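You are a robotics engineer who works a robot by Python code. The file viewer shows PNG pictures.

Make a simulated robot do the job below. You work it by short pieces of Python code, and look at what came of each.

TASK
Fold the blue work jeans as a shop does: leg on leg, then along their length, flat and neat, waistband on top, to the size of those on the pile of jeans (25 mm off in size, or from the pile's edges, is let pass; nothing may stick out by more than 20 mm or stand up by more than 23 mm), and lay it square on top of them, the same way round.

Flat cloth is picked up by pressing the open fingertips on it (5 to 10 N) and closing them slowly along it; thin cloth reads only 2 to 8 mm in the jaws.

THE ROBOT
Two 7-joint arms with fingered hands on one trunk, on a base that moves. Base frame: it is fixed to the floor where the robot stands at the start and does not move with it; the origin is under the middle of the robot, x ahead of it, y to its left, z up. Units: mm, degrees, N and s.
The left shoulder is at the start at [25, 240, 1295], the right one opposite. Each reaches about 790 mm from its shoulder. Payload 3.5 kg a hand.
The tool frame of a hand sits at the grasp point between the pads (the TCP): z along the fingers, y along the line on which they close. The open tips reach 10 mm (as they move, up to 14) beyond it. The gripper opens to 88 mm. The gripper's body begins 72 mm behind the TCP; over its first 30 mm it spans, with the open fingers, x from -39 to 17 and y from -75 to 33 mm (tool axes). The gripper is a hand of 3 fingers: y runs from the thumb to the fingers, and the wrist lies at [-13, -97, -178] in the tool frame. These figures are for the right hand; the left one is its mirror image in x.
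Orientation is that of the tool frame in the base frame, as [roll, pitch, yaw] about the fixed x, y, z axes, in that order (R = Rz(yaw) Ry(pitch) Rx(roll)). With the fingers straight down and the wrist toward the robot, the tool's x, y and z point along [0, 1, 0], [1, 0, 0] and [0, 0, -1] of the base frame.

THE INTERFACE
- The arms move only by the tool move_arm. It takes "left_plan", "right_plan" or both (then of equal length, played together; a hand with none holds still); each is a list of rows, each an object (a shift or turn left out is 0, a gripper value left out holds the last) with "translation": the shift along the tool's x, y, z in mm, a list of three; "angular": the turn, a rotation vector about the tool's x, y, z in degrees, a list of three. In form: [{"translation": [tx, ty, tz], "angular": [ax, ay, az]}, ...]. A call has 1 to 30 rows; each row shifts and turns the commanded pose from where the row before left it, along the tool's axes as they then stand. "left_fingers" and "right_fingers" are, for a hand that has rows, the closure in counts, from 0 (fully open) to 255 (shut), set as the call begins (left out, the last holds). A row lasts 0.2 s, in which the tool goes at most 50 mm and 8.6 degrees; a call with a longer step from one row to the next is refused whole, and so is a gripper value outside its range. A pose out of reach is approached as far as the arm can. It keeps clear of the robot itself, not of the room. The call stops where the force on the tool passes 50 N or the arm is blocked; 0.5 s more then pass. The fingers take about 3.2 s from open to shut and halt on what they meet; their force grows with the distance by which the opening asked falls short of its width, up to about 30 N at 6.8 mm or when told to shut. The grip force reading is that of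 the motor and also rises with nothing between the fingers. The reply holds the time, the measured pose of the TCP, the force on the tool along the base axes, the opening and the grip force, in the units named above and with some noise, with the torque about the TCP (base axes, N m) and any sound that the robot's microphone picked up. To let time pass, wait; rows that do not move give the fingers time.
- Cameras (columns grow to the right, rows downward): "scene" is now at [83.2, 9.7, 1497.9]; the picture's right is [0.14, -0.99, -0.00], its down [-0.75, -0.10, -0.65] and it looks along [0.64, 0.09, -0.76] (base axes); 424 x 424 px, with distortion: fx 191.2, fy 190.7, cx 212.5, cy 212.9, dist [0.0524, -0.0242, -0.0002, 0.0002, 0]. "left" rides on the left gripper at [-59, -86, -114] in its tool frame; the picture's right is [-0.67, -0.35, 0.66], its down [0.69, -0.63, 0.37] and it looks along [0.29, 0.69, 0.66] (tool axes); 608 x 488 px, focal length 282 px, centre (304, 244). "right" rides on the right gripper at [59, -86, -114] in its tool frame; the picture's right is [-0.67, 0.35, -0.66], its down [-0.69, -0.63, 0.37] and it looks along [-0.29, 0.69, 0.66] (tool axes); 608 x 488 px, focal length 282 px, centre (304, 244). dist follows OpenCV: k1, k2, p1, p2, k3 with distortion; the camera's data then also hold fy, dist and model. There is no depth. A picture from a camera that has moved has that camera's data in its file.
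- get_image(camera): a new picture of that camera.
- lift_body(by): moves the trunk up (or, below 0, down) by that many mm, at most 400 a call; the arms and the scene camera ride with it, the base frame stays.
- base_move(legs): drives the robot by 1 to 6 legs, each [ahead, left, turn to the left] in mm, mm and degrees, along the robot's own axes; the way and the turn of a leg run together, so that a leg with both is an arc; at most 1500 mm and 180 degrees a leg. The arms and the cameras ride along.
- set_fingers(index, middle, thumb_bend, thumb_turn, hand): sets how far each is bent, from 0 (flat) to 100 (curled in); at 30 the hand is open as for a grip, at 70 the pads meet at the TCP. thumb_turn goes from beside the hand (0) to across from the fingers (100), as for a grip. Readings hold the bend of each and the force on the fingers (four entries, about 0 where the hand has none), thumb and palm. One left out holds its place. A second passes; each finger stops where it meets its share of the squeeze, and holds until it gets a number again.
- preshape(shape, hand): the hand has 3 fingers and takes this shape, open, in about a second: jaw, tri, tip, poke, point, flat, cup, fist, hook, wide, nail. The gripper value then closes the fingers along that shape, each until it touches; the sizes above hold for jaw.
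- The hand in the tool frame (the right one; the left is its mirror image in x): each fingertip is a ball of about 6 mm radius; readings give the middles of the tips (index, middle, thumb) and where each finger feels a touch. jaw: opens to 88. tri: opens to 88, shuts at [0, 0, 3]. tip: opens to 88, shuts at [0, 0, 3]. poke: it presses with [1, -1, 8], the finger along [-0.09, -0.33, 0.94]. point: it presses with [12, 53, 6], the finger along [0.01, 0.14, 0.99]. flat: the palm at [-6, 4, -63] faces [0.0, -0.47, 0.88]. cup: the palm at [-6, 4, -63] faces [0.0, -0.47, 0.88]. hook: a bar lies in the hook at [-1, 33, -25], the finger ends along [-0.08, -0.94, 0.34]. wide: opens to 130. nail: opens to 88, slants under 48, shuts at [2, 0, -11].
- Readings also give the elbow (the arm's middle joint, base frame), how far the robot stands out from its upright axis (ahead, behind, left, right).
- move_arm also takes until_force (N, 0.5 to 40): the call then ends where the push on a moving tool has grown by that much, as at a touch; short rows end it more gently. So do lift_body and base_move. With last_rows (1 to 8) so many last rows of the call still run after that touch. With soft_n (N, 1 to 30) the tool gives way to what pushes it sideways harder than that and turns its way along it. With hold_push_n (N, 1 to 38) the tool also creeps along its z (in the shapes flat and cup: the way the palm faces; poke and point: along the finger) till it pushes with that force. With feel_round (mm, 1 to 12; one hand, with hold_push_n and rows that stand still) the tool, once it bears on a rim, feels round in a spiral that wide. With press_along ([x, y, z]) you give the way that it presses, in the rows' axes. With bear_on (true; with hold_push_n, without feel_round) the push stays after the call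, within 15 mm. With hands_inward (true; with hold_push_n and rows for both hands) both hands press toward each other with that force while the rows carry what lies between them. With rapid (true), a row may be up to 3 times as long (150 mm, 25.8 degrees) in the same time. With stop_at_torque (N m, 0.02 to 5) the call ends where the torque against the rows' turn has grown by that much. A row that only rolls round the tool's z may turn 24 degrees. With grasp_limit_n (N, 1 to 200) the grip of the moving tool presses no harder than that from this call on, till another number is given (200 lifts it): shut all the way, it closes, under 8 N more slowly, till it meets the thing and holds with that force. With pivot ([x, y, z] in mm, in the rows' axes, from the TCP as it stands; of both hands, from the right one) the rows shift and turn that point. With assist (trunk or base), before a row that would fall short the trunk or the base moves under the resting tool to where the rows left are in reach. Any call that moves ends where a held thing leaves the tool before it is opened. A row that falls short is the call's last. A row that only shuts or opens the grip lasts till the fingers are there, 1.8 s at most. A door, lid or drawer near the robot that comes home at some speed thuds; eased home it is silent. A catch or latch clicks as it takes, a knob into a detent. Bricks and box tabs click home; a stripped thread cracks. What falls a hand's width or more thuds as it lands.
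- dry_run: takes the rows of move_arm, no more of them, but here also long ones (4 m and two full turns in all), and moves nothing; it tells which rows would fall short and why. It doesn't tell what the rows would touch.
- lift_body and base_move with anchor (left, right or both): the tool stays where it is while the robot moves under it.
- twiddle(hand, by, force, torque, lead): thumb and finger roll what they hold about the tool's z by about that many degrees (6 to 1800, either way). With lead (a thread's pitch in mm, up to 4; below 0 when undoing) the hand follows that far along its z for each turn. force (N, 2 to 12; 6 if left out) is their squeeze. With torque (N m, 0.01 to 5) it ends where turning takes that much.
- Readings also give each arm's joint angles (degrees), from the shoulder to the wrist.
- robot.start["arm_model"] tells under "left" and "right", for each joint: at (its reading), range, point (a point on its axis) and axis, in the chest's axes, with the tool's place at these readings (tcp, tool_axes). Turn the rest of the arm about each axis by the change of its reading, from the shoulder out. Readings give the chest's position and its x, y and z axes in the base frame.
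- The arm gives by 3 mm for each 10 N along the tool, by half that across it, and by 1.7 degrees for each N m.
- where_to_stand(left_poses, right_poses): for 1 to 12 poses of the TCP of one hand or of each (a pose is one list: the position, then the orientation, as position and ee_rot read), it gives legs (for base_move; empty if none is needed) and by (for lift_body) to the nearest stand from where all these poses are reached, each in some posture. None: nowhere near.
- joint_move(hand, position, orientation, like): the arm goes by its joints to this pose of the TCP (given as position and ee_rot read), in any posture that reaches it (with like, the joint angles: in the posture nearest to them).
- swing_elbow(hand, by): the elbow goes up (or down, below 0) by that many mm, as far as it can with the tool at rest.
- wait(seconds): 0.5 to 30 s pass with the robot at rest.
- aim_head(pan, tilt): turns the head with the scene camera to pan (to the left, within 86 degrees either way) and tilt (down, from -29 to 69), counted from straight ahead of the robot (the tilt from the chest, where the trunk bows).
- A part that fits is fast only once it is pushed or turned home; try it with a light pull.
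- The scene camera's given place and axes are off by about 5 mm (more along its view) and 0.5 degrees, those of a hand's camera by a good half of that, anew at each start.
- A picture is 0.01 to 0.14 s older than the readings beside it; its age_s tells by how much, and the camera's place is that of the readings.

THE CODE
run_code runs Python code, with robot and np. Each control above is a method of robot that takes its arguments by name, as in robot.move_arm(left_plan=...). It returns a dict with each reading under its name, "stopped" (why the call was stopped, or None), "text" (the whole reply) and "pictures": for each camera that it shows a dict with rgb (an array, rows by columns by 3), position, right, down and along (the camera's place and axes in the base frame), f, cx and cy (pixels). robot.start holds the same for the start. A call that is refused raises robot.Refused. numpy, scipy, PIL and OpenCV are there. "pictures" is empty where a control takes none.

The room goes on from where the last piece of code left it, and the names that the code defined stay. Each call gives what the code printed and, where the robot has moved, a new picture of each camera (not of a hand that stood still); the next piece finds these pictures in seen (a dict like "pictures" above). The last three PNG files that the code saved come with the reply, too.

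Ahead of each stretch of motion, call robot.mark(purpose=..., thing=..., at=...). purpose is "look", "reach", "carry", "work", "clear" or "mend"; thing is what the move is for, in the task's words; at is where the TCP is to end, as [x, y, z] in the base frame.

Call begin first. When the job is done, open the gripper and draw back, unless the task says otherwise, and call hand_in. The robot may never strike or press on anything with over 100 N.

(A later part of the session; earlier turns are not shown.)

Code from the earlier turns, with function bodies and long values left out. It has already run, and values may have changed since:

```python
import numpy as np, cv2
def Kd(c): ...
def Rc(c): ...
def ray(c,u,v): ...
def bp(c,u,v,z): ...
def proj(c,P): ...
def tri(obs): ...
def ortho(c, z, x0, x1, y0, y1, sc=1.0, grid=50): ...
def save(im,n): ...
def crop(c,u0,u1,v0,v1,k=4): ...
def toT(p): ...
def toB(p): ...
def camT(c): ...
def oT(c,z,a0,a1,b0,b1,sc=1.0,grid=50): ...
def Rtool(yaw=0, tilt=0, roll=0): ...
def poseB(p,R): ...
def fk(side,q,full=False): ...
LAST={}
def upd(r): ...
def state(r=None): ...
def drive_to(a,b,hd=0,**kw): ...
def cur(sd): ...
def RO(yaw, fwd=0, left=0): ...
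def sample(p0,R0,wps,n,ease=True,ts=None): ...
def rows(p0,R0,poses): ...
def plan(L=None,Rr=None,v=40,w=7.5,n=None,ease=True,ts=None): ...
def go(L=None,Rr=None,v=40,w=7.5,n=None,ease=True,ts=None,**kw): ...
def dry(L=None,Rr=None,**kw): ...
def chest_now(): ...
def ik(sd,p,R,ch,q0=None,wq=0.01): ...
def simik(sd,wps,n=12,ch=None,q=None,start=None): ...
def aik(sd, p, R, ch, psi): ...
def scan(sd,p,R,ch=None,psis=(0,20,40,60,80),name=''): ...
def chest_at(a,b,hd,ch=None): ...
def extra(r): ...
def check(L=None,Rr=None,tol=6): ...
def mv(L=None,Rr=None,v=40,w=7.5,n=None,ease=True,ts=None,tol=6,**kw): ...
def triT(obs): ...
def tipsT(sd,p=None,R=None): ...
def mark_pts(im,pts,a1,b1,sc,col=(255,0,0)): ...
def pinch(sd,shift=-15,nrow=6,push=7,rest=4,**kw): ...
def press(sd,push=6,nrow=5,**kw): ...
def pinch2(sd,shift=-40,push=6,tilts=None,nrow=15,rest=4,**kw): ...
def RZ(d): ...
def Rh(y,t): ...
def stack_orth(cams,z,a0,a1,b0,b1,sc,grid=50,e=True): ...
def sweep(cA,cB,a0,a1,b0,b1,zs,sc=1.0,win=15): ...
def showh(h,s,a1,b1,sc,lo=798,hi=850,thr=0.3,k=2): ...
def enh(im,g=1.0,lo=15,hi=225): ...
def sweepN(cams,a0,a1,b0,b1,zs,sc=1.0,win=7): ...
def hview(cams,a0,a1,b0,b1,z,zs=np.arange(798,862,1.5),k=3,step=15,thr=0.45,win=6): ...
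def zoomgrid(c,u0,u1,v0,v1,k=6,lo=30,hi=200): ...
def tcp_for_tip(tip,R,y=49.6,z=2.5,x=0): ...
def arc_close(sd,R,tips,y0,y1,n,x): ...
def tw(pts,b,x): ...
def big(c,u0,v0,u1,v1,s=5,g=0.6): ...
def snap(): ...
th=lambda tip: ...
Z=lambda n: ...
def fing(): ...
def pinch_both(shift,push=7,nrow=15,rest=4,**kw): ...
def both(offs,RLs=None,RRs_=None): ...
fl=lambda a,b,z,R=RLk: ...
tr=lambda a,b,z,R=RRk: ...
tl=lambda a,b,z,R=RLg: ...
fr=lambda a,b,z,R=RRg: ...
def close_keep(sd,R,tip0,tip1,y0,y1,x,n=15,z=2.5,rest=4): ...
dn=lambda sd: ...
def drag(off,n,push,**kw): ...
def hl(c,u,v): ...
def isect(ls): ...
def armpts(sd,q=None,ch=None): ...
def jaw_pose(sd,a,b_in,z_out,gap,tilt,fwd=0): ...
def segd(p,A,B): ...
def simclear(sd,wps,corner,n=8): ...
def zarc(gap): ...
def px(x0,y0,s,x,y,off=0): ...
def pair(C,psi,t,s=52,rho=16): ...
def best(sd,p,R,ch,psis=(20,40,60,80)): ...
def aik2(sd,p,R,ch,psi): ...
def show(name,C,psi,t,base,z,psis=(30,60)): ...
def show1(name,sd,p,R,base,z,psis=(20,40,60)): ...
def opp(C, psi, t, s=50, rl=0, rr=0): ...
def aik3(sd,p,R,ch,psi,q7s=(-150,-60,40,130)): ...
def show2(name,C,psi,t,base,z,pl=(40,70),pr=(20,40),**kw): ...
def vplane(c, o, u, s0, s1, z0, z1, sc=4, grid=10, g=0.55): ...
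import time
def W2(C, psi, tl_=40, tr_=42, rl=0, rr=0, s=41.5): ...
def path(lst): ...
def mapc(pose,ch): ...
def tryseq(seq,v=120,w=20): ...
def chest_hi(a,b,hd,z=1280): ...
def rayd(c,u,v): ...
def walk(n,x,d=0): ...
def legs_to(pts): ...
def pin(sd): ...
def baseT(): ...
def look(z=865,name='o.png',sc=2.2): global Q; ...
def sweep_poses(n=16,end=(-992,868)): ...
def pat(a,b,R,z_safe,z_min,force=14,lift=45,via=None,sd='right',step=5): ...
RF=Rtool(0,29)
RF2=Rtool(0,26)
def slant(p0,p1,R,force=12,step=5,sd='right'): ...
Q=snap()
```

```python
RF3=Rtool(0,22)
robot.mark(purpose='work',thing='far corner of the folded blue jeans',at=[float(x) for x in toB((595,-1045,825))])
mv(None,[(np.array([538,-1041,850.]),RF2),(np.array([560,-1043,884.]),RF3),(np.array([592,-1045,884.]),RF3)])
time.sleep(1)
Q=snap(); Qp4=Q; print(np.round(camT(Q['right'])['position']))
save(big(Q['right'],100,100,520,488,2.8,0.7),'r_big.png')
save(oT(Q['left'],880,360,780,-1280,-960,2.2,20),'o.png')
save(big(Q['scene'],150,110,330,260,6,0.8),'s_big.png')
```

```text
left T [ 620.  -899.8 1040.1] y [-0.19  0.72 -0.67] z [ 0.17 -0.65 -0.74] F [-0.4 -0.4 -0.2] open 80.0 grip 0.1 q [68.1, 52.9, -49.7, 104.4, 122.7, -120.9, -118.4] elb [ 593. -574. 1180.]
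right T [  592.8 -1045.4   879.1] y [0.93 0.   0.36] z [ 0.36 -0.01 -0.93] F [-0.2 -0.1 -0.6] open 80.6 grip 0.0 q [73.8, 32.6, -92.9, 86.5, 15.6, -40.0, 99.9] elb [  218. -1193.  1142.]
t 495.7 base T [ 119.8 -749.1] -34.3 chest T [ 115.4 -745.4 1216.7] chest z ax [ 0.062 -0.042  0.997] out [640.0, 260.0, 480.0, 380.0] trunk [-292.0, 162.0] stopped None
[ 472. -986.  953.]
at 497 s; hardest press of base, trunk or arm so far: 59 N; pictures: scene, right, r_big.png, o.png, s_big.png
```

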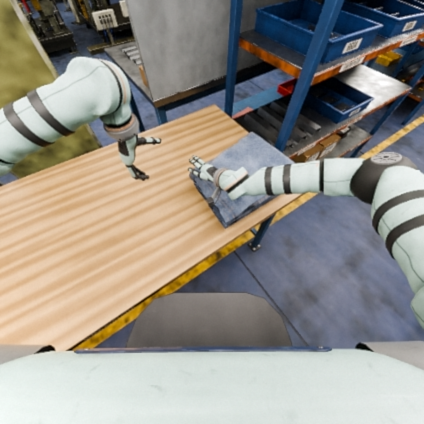

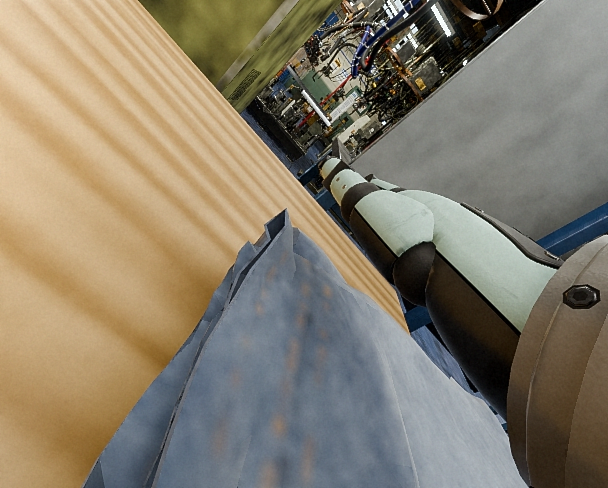

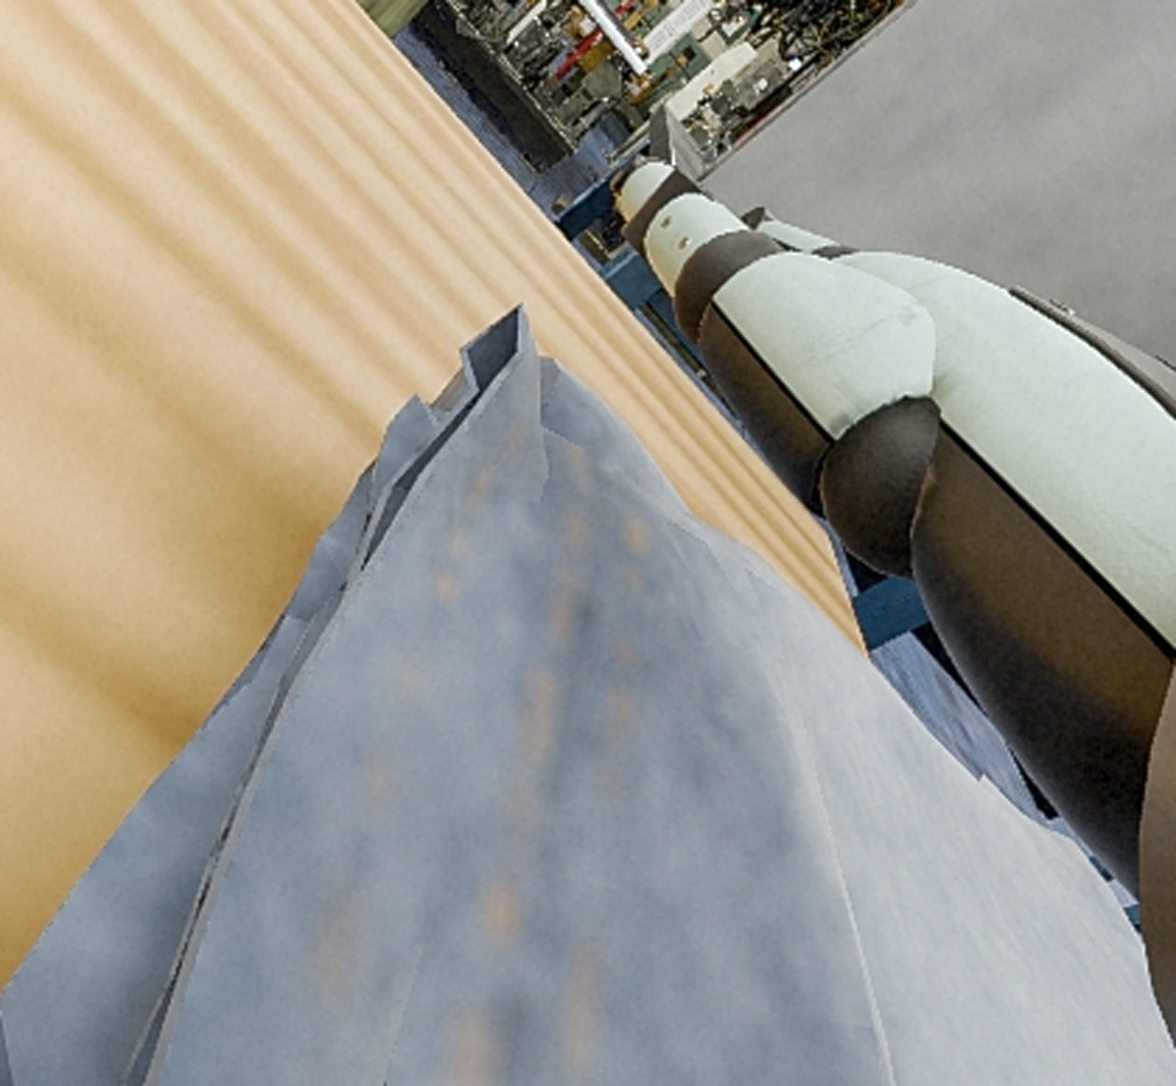

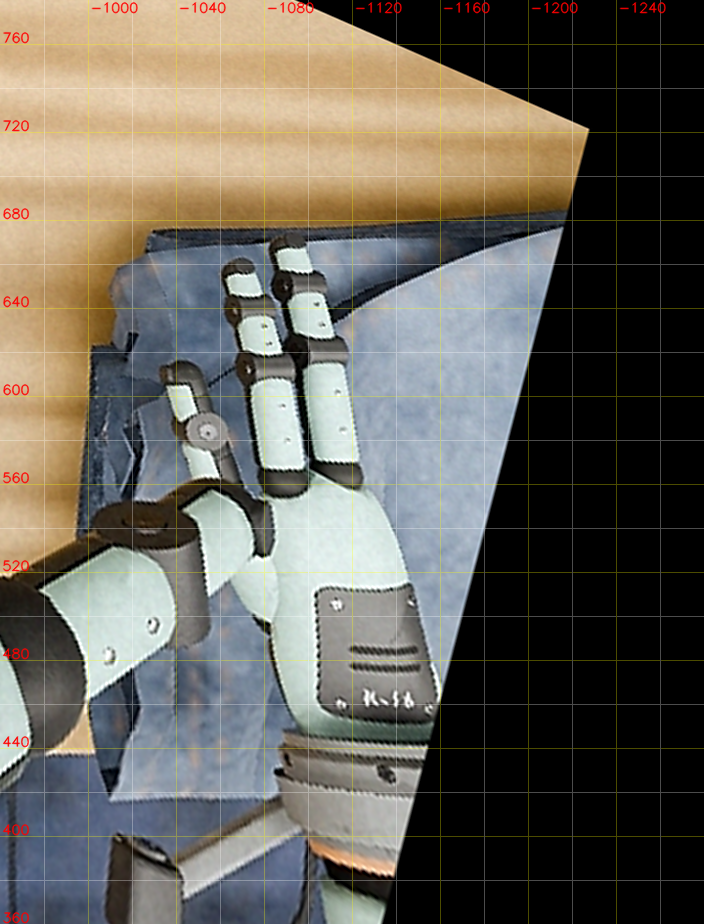

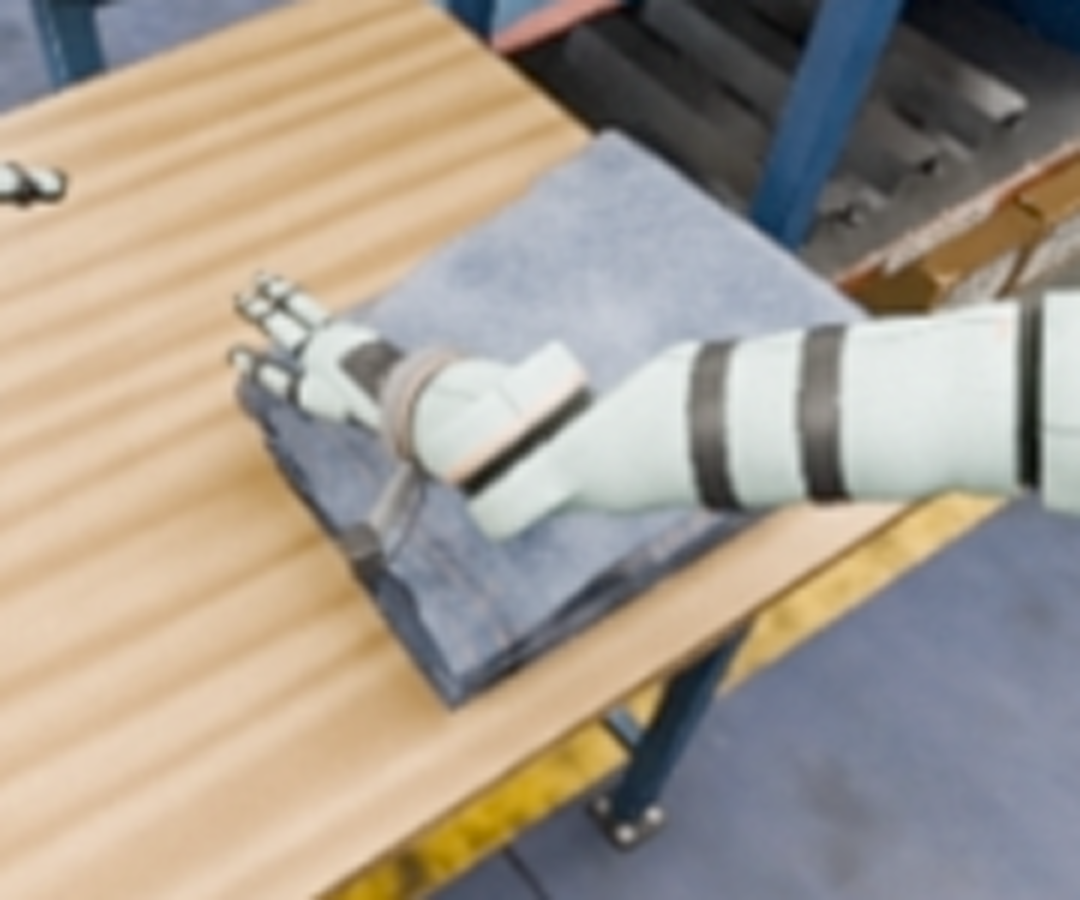

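```python
def onplane(c,u,v,ax,val):
    c=camT(c); o=c['position']; d=rayd(c,u,v); return np.round(o+d*(val-o[ax])/d[ax],1)
save(vplane(Q['right'],(590,0),(0,1),-970,-1200,820,960,sc=5,g=0.7),'vp.png')
save(big(Q['left'],240,300,540,488,4,0.8),'l_big.png')
for a in (575,585,595,605): print(a,onplane(Q['right'],285.5,208,0,a),onplane(Q['right'],264.5,224.5,0,a),onplane(Q['right'],248,241,0,a))
```

```text
575 [  575.  -1003.1   915.9] [  575.  -1002.7   904.5] [  575.  -1003.4   893.8]
585 [  585.  -1004.8   912.3] [  585.  -1004.3   899.8] [  585.  -1005.1   888. ]
595 [  595.  -1006.4   908.7] [  595.  -1005.9   895.1] [  595.  -1006.8   882.3]
605 [  605.  -1008.1   905.1] [  605.  -1007.5   890.4] [  605.  -1008.5   876.6]
at 497 s; hardest press of base, trunk or arm so far: 59 N; pictures: vp.png, l_big.png
```

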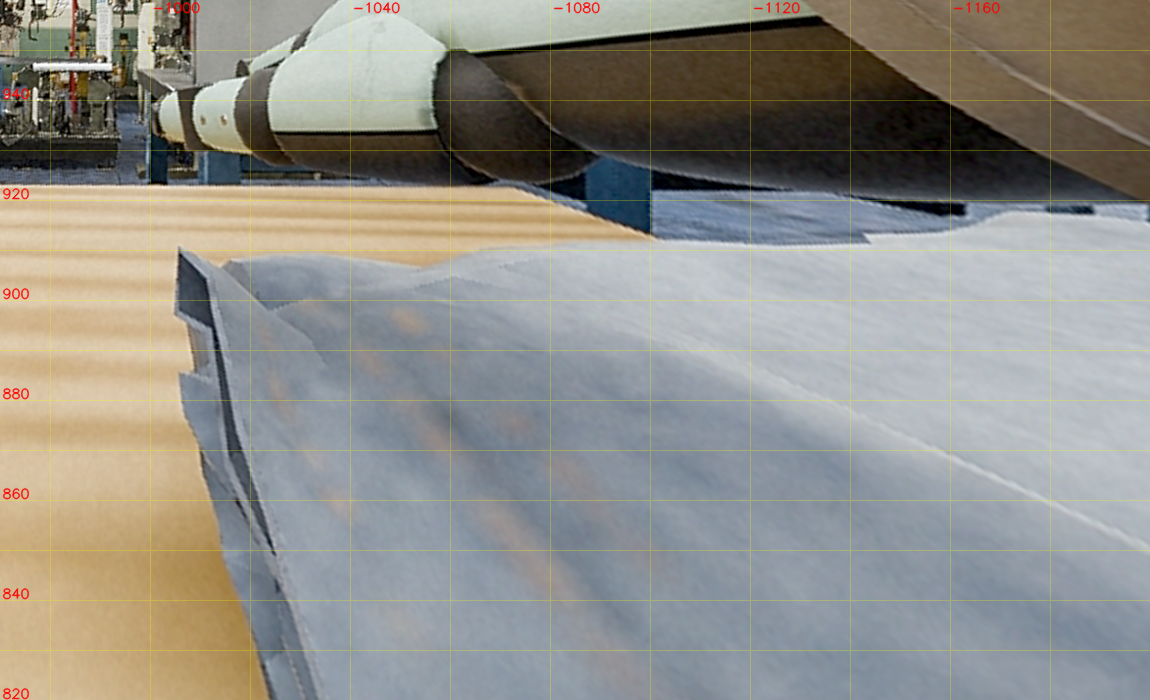

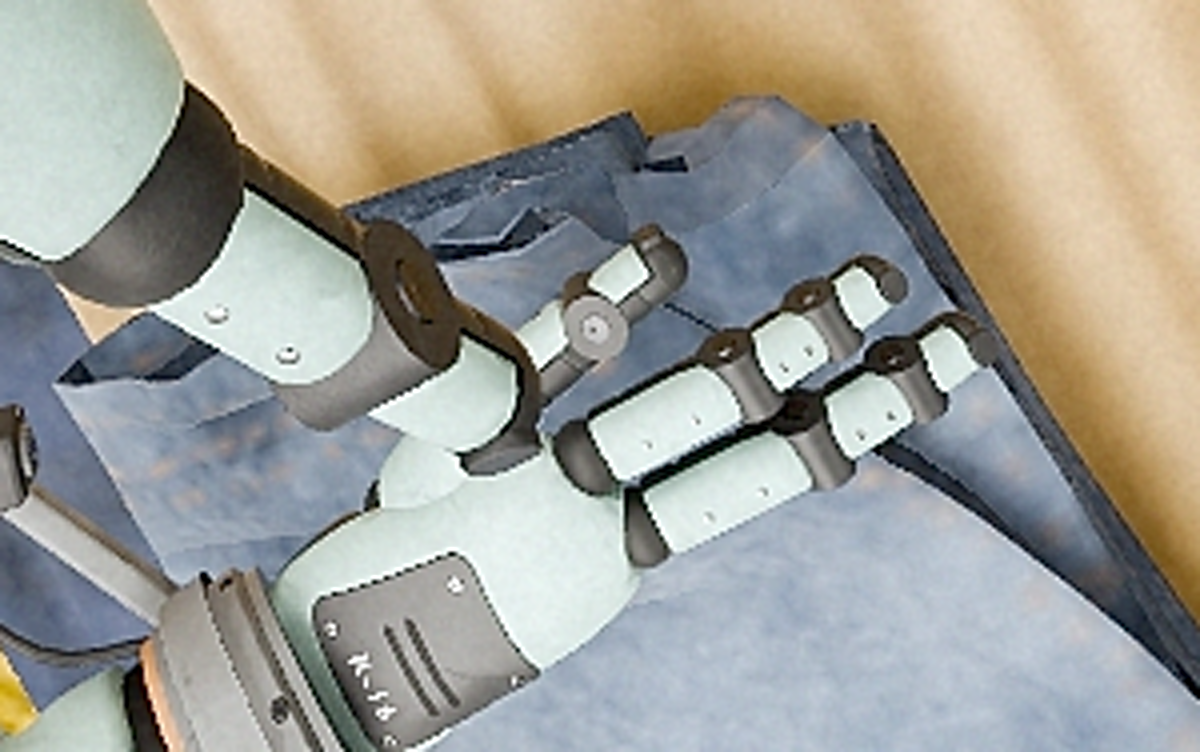

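```python
print(triT([(Q['left'],382.5,353.8),(Q['right'],285.5,208)]))
RF4=Rtool(0,29)
robot.mark(purpose='work',thing='waistband rim of the folded blue jeans',at=[float(x) for x in toB((545,-1006,806))])
mv(None,[(np.array([560,-1020,880.]),RF2),(np.array([545,-1006,868.]),RF4)])
r=slant((545,-1006,863),(545,-1006,803),RF4,force=13)
Q=snap(); Qp5=Q; print(np.round(camT(Q['right'])['position']))
save(big(Q['right'],100,100,520,488,2.8,0.7),'r_big.png')
save(big(Q['left'],240,300,540,488,4,0.8),'l_big.png')
```

```text
(array([  601.5, -1008.3,   906.7]), [array([-0.4, -0.8]), array([1.6, 0.7])])
left T [ 620.3 -899.8 1040. ] y [-0.19  0.72 -0.67] z [ 0.17 -0.65 -0.74] F [-1.7  1.2  0.7] open 80.0 grip 0.1 q [68.0, 52.8, -49.6, 104.1, 122.6, -120.9, -118.6] elb [ 593. -574. 1180.]
right T [  545.2 -1006.    867.5] y [ 0.87 -0.    0.49] z [ 0.49 -0.   -0.87] F [ 0.5 -1.2 -1. ] open 80.6 grip 0.1 q [60.8, 34.5, -87.4, 98.7, -1.9, -52.1, 108.0] elb [  176. -1197.  1087.]
t 497.8 base T [ 119.8 -749.1] -34.3 chest T [ 114.9 -745.  1216.9] chest z ax [ 0.061 -0.041  0.997] out [570.0, 260.0, 480.0, 400.0] trunk [-292.0, 162.0] stopped None
   !! stopped in row 13 (right hand): the force on the tool changed by as much as was asked; the commanded pose now lies on the row's line, as far along as the tool got
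left T [ 620.8 -900.2 1039.5] y [-0.19  0.72 -0.67] z [ 0.17 -0.65 -0.74] F [-0.4  0.4  1.7] open 80.0 grip 0.0 q [68.0, 52.7, -49.7, 104.0, 122.6, -120.9, -118.7] elb [ 593. -575. 1179.]
right T [  544.9 -1005.2   812.3] y [0.88 0.   0.47] z [ 0.47 -0.01 -0.88] F [0.2 0.8 4.2] open 80.6 grip 0.1 q [55.6, 29.8, -88.0, 89.0, -10.9, -46.8, 109.9] elb [  173. -1177.  1055.]
t 501.0 base T [ 119.8 -749.1] -34.3 chest T [ 115.2 -745.1 1217. ] chest z ax [ 0.061 -0.041  0.997] out [570.0, 260.0, 480.0, 390.0] trunk [-293.0, 162.0] stopped stopped in row 13 (right hand): the force on the tool changed by as much as was asked; the commanded pose now lies on the row's line, as far along as the tool got
tips [[  607.  -995.   869.]
 [  615. -1014.   868.]
 [  568.  -971.   869.]] [0.0, 0.0, 0.0, 0.0, 0.0, 0.0] [0.0, 0.0, 70.0, 0.0]
[ 416. -946.  871.]
at 501 s; hardest press of base, trunk or arm so far: 59 N; pictures: scene, right, r_big.png, l_big.png
```

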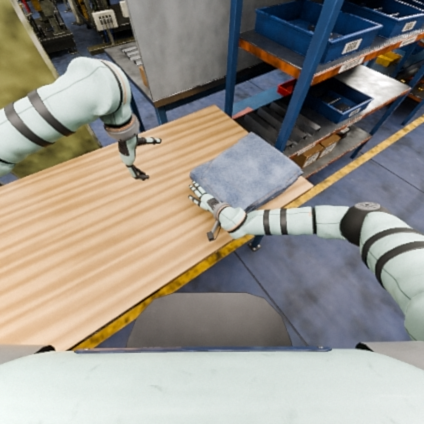

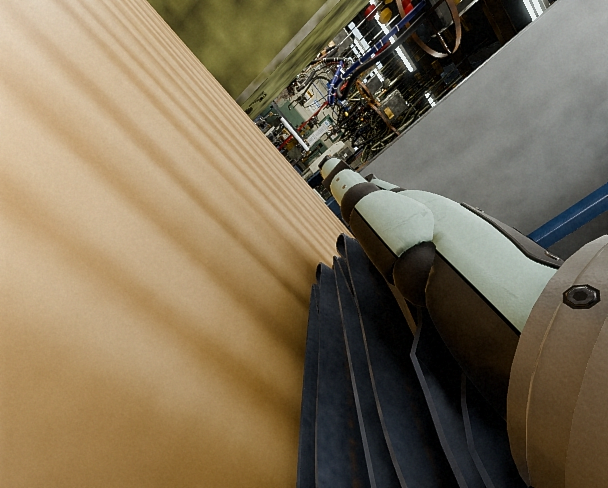

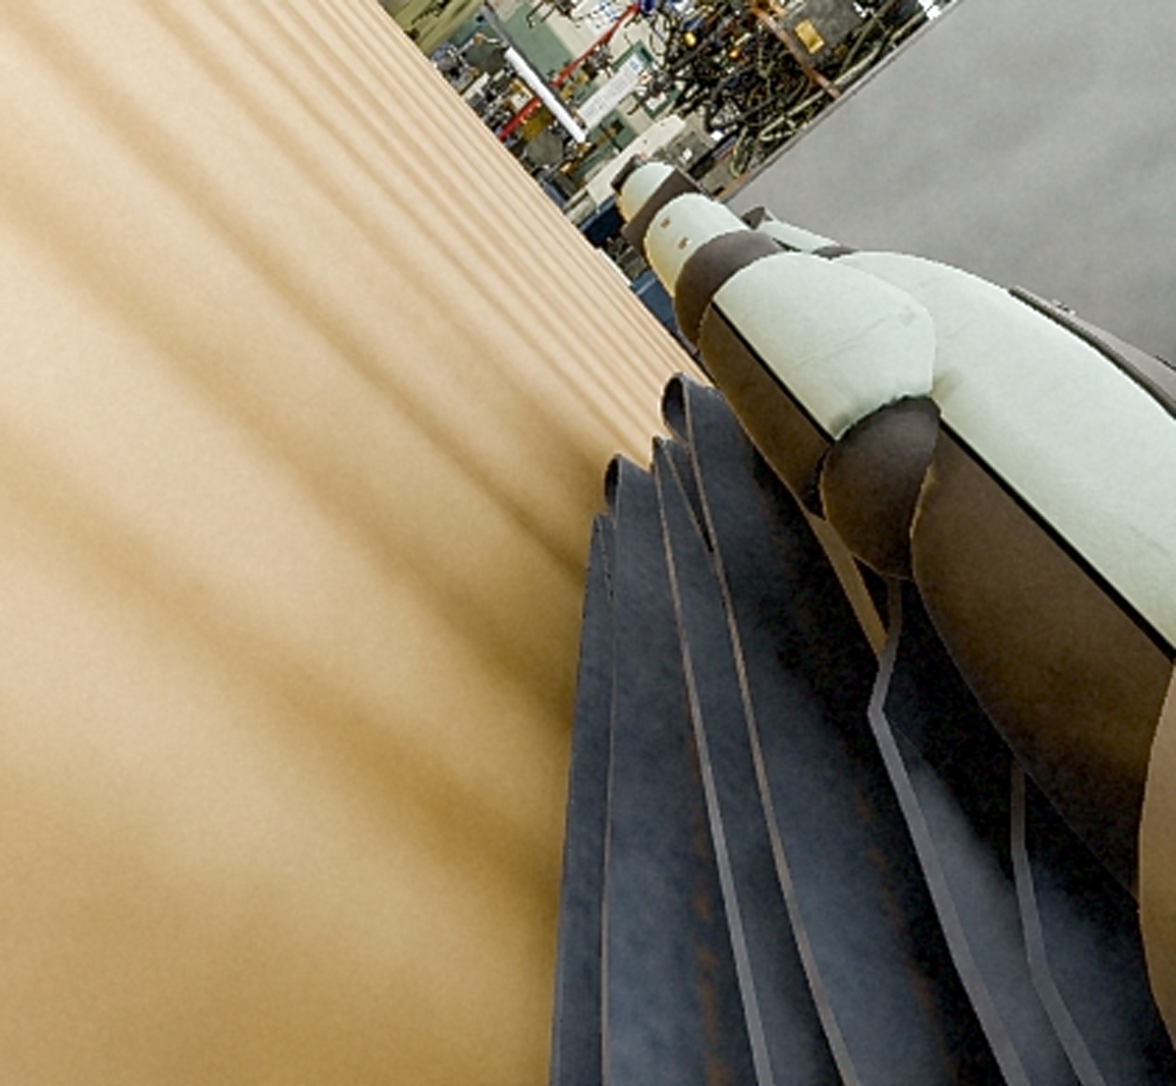

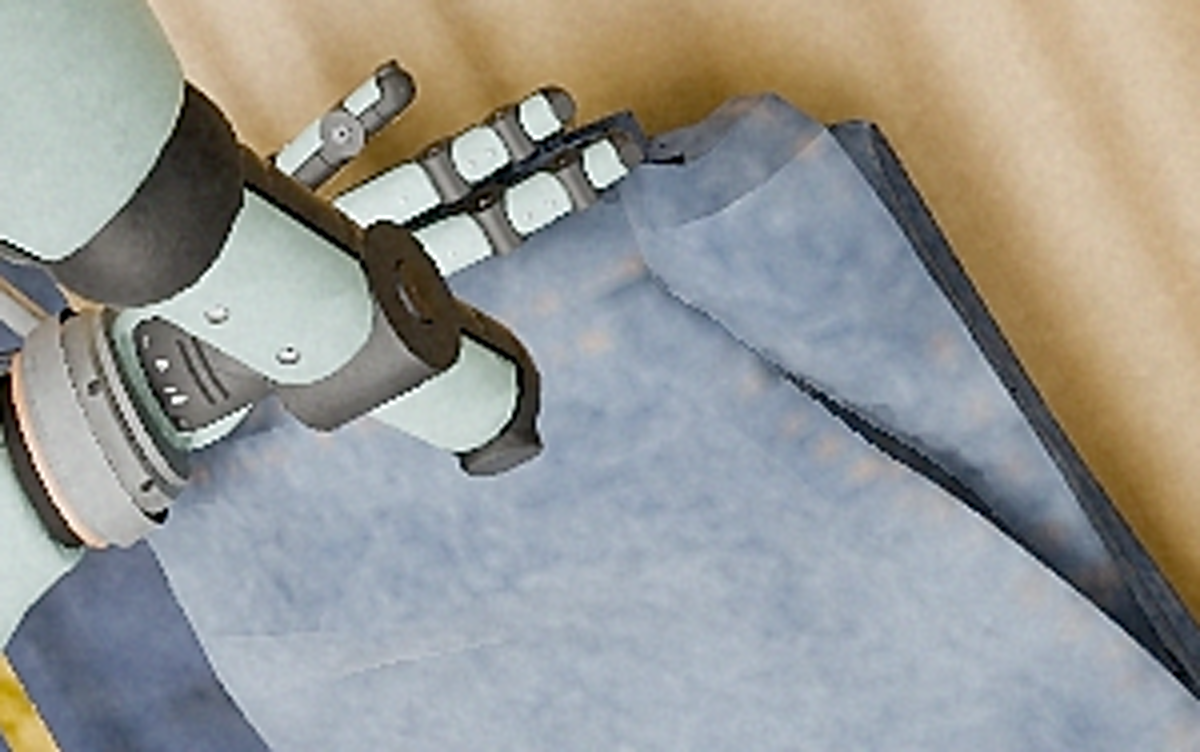

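```python
p,R=cur('right'); RF5=Rtool(0,21)
poses=sample(p,R,[(np.array([538,-1005,803.]),RF5)],5,False)
r=upd(robot.move_arm(right_plan=rows(p,R,poses)+Z(2),until_force=10)); extra(r); state(); print(np.round(tipsT('right')))
Q=snap(); save(big(Q['left'],240,300,540,488,4,0.8),'l_big0.png')
p,R=cur('right')
mv(None,[(p+[0,22,6],R),(np.array([535,-965,830.]),Rtool(-12,26))])
time.sleep(1)
Q=snap(); Qp6=Q; print(np.round(camT(Q['right'])['position']))
save(vplane(Q['right'],(0,-1010),(1,0),720,380,800,960,sc=4,g=0.55),'vp.png')
save(big(Q['left'],240,300,540,488,4,0.8),'l_big.png')
```

```text
left T [ 620.5 -899.4 1039.8] y [-0.19  0.72 -0.67] z [ 0.17 -0.65 -0.74] F [ 1.1 -0.5  3.1] open 80.0 grip 0.1 q [68.0, 52.7, -49.7, 104.0, 122.5, -120.9, -118.7] elb [ 593. -575. 1179.]
right T [  538.7 -1003.8   805. ] y [0.93 0.   0.38] z [ 0.38  0.01 -0.93] F [-1.6  2.1  6.8] open 80.6 grip 0.0 q [59.4, 29.9, -90.8, 89.1, 0.0, -46.2, 105.7] elb [  185. -1179.  1070.]
t 504.8 base T [ 119.8 -749.1] -34.3 chest T [ 114.5 -744.  1217.1] chest z ax [ 0.061 -0.04   0.997] out [570.0, 260.0, 480.0, 390.0] trunk [-293.0, 162.0] stopped None
[[  606.  -994.   855.]
 [  616. -1014.   856.]
 [  567.  -970.   860.]]
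left T [ 620.9 -900.  1039.6] y [-0.19  0.72 -0.67] z [ 0.17 -0.65 -0.74] F [-2.1 -0.3 -0.1] open 80.0 grip 0.0 q [68.1, 52.8, -49.7, 104.1, 122.6, -120.9, -118.6] elb [ 593. -575. 1179.]
right T [ 534.4 -966.4  828. ] y [ 0.88 -0.19  0.43] z [ 0.42 -0.09 -0.9 ] F [-0.8  0.4 -0.2] open 80.6 grip 0.0 q [53.1, 23.0, -84.5, 94.8, 4.4, -72.4, 111.7] elb [  184. -1147.  1034.]
t 506.9 base T [ 119.8 -749.1] -34.3 chest T [ 115.6 -744.9 1216.9] chest z ax [ 0.062 -0.041  0.997] out [550.0, 260.0, 480.0, 350.0] trunk [-293.0, 162.0] stopped None
[ 424. -882.  893.]
at 508 s; hardest press of base, trunk or arm so far: 59 N; pictures: scene, right, l_big0.png, vp.png, l_big.png
```

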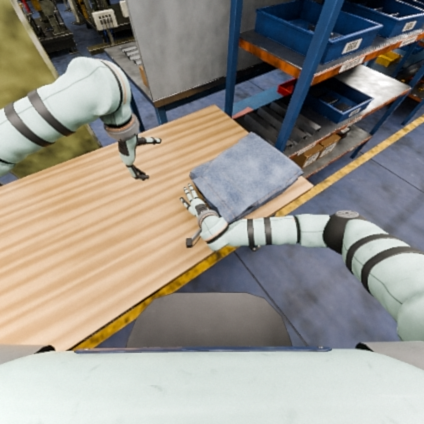

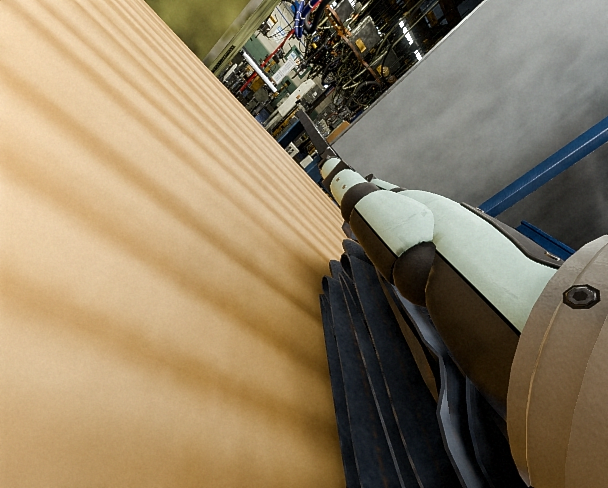

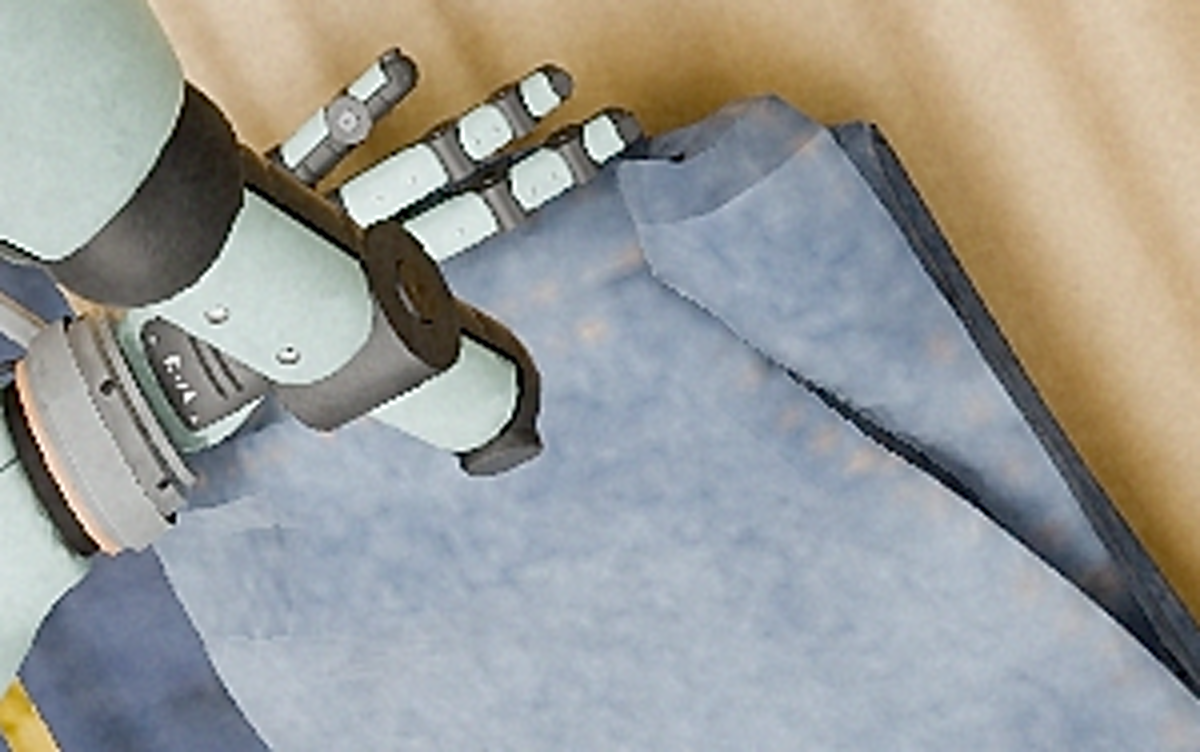

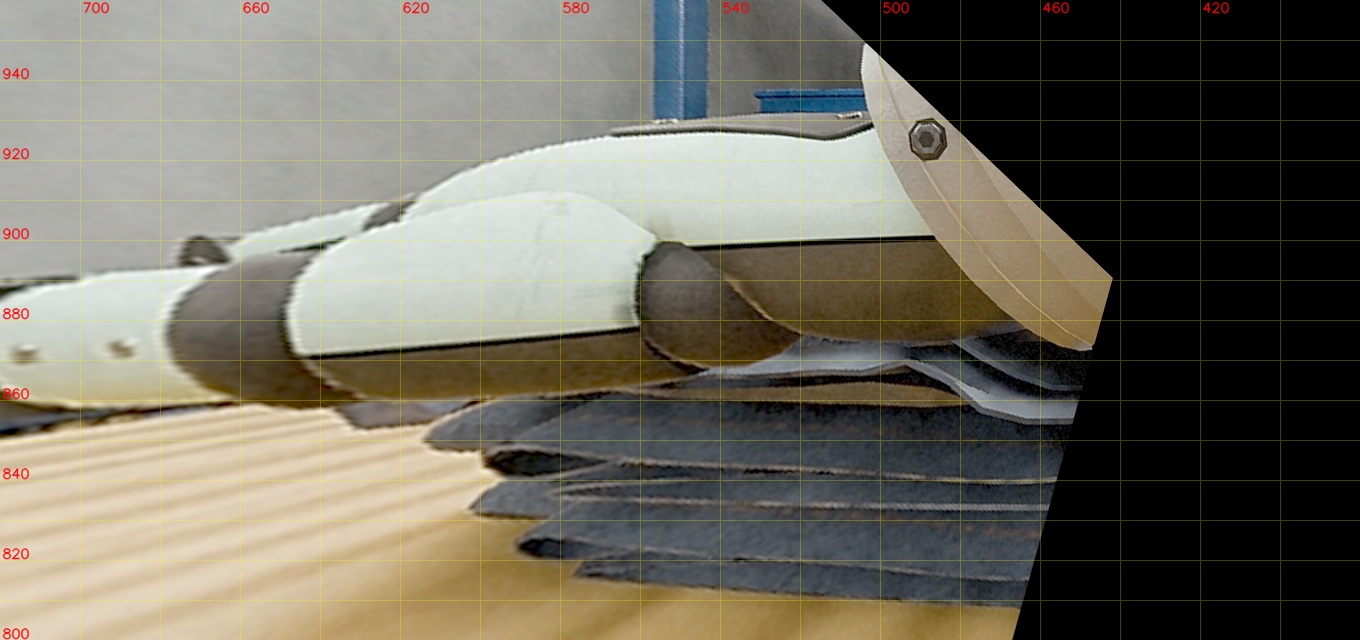

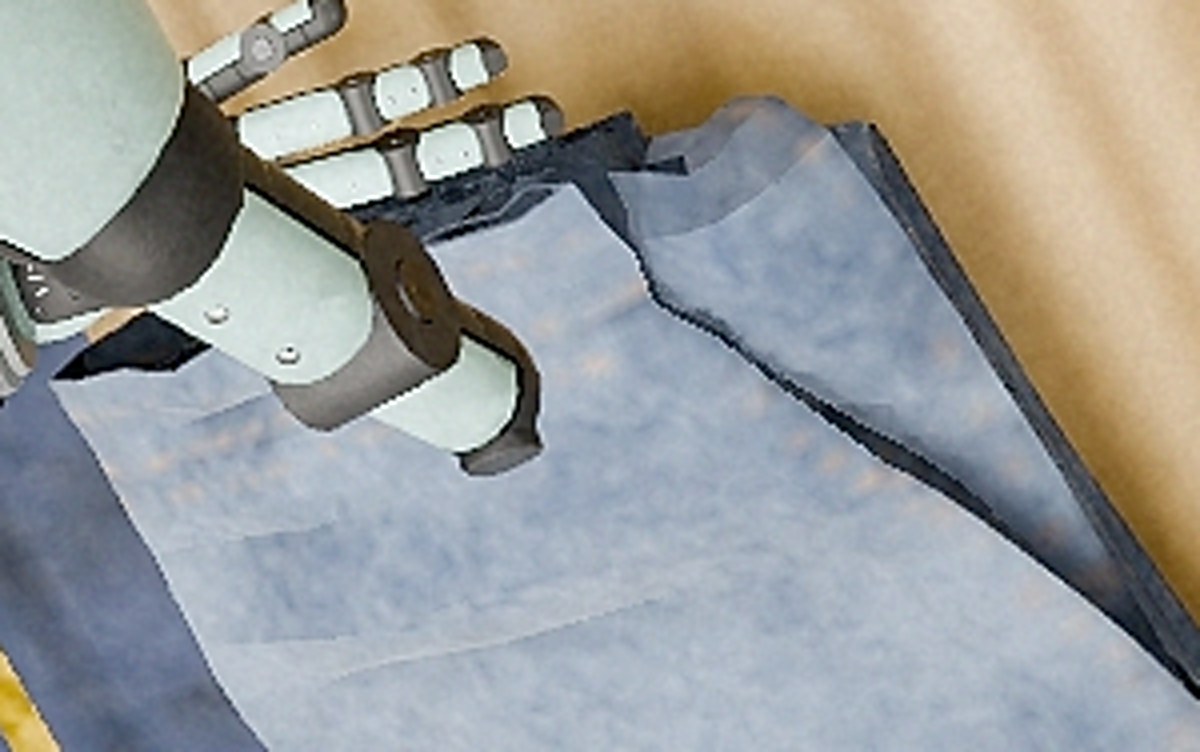

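```python
robot.mark(purpose='work',thing='seat fold of the folded blue jeans',at=[float(x) for x in toB((400,-1075,815))])
mv(None,[(np.array([520,-968,872.]),Rtool(-8,26)),(np.array([440,-1030,888.]),RF2),(np.array([400,-1075,880.]),RF2)])
time.sleep(.5)
Q=snap(); Qp7=Q; print(np.round(camT(Q['right'])['position']))
save(big(Q['right'],150,120,520,488,3.2,0.7),'r_big.png')
save(vplane(Q['right'],(420,0),(0,1),-960,-1200,790,960,sc=5,g=0.6),'vp.png')
save(big(Q['left'],240,300,540,488,4,0.8),'l_big.png')
```

```text
left T [ 620.7 -900.6 1039.7] y [-0.19  0.72 -0.67] z [ 0.17 -0.65 -0.74] F [1.2 0.8 1.1] open 80.0 grip 0.0 q [68.1, 52.8, -49.7, 104.0, 122.7, -121.0, -118.6] elb [ 593. -575. 1179.]
right T [  400.9 -1075.9   879.5] y [0.9  0.   0.44] z [ 0.44  0.   -0.9 ] F [-0.7  1.2 -1.1] open 80.6 grip 0.0 q [51.9, 62.4, -88.4, 124.2, -10.0, -49.4, 108.9] elb [   43. -1259.  1129.]
t 510.1 base T [ 119.8 -749.1] -34.3 chest T [ 115.  -745.4 1216.5] chest z ax [ 0.061 -0.042  0.997] out [550.0, 260.0, 480.0, 530.0] trunk [-293.0, 162.0] stopped None
[  274. -1017.   944.]
at 511 s; hardest press of base, trunk or arm so far: 59 N; pictures: scene, right, r_big.png, vp.png, l_big.png
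```

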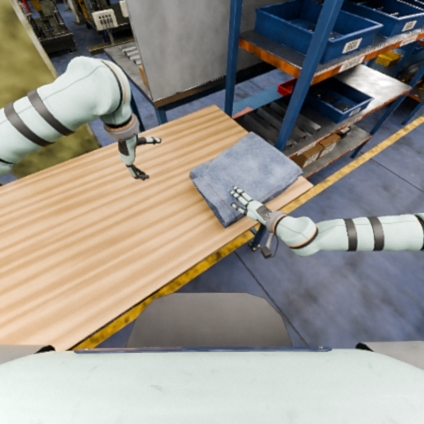

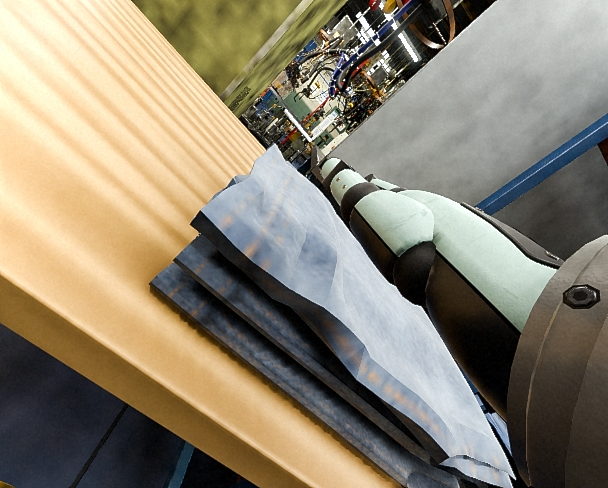

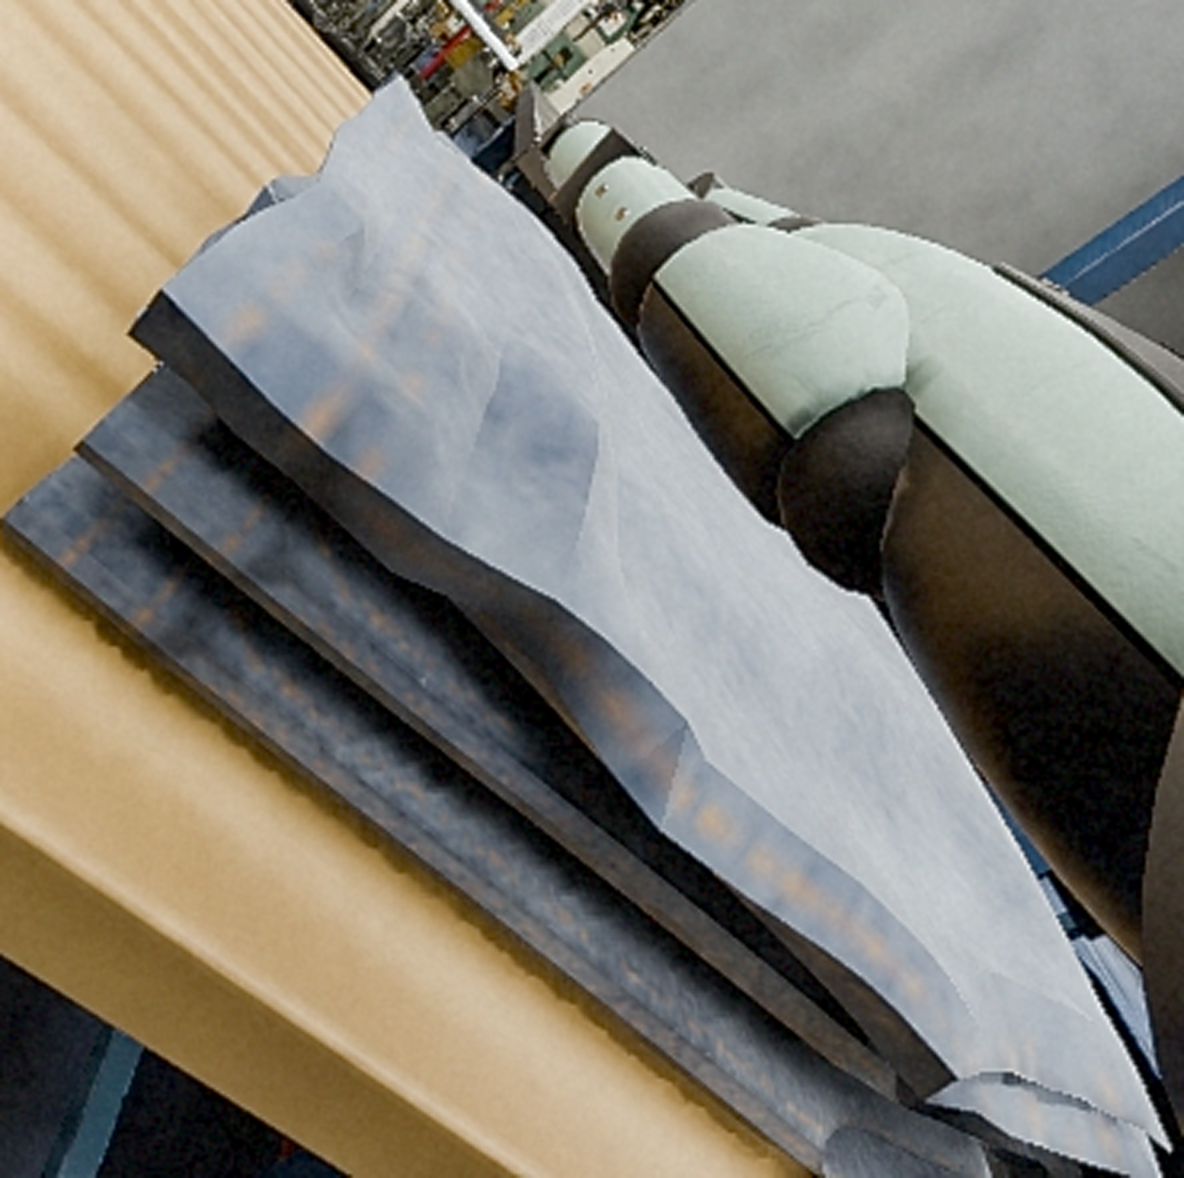

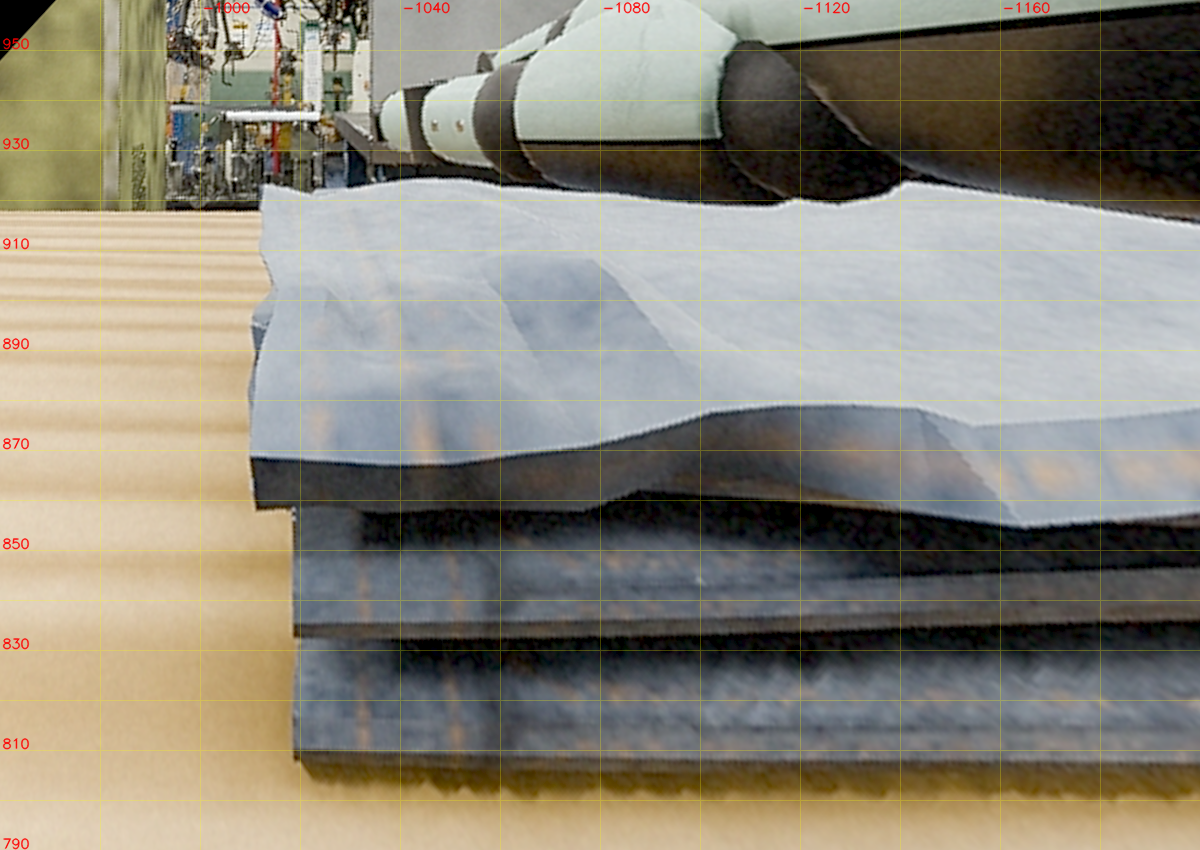

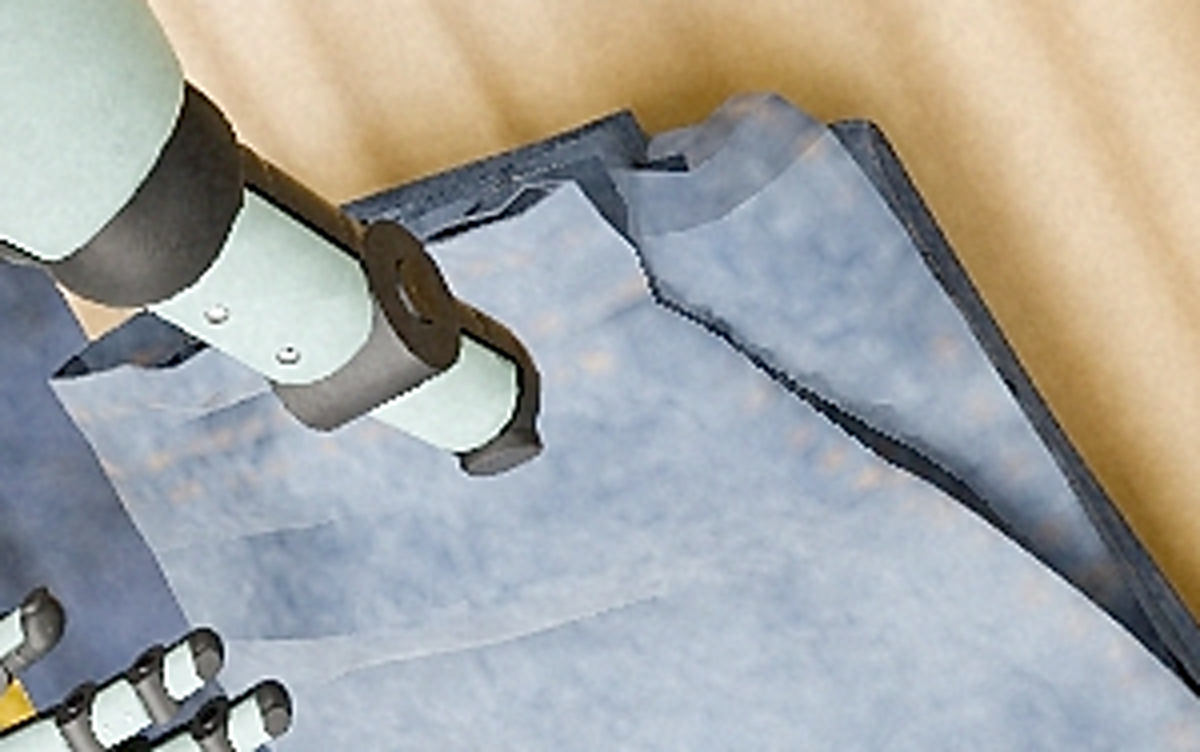

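```python
print('corner',triT([(Q['left'],383.3,345.3),(Q['right'],274,143.7)]))
print('seat corner',triT([(Q['left'],252.2,394.3),(Q['right'],200.3,210)]))
```

```text
corner (array([  603.8, -1007. ,   896. ]), [array([-0.1, -0.1]), array([0.1, 0. ])])
seat corner (array([  411.4, -1010.9,   873.5]), [array([-0.1, -0.3]), array([0.7, 0.3])])
at 511 s; hardest press of base, trunk or arm so far: 59 N; pictures: none, as the robot has not moved
```

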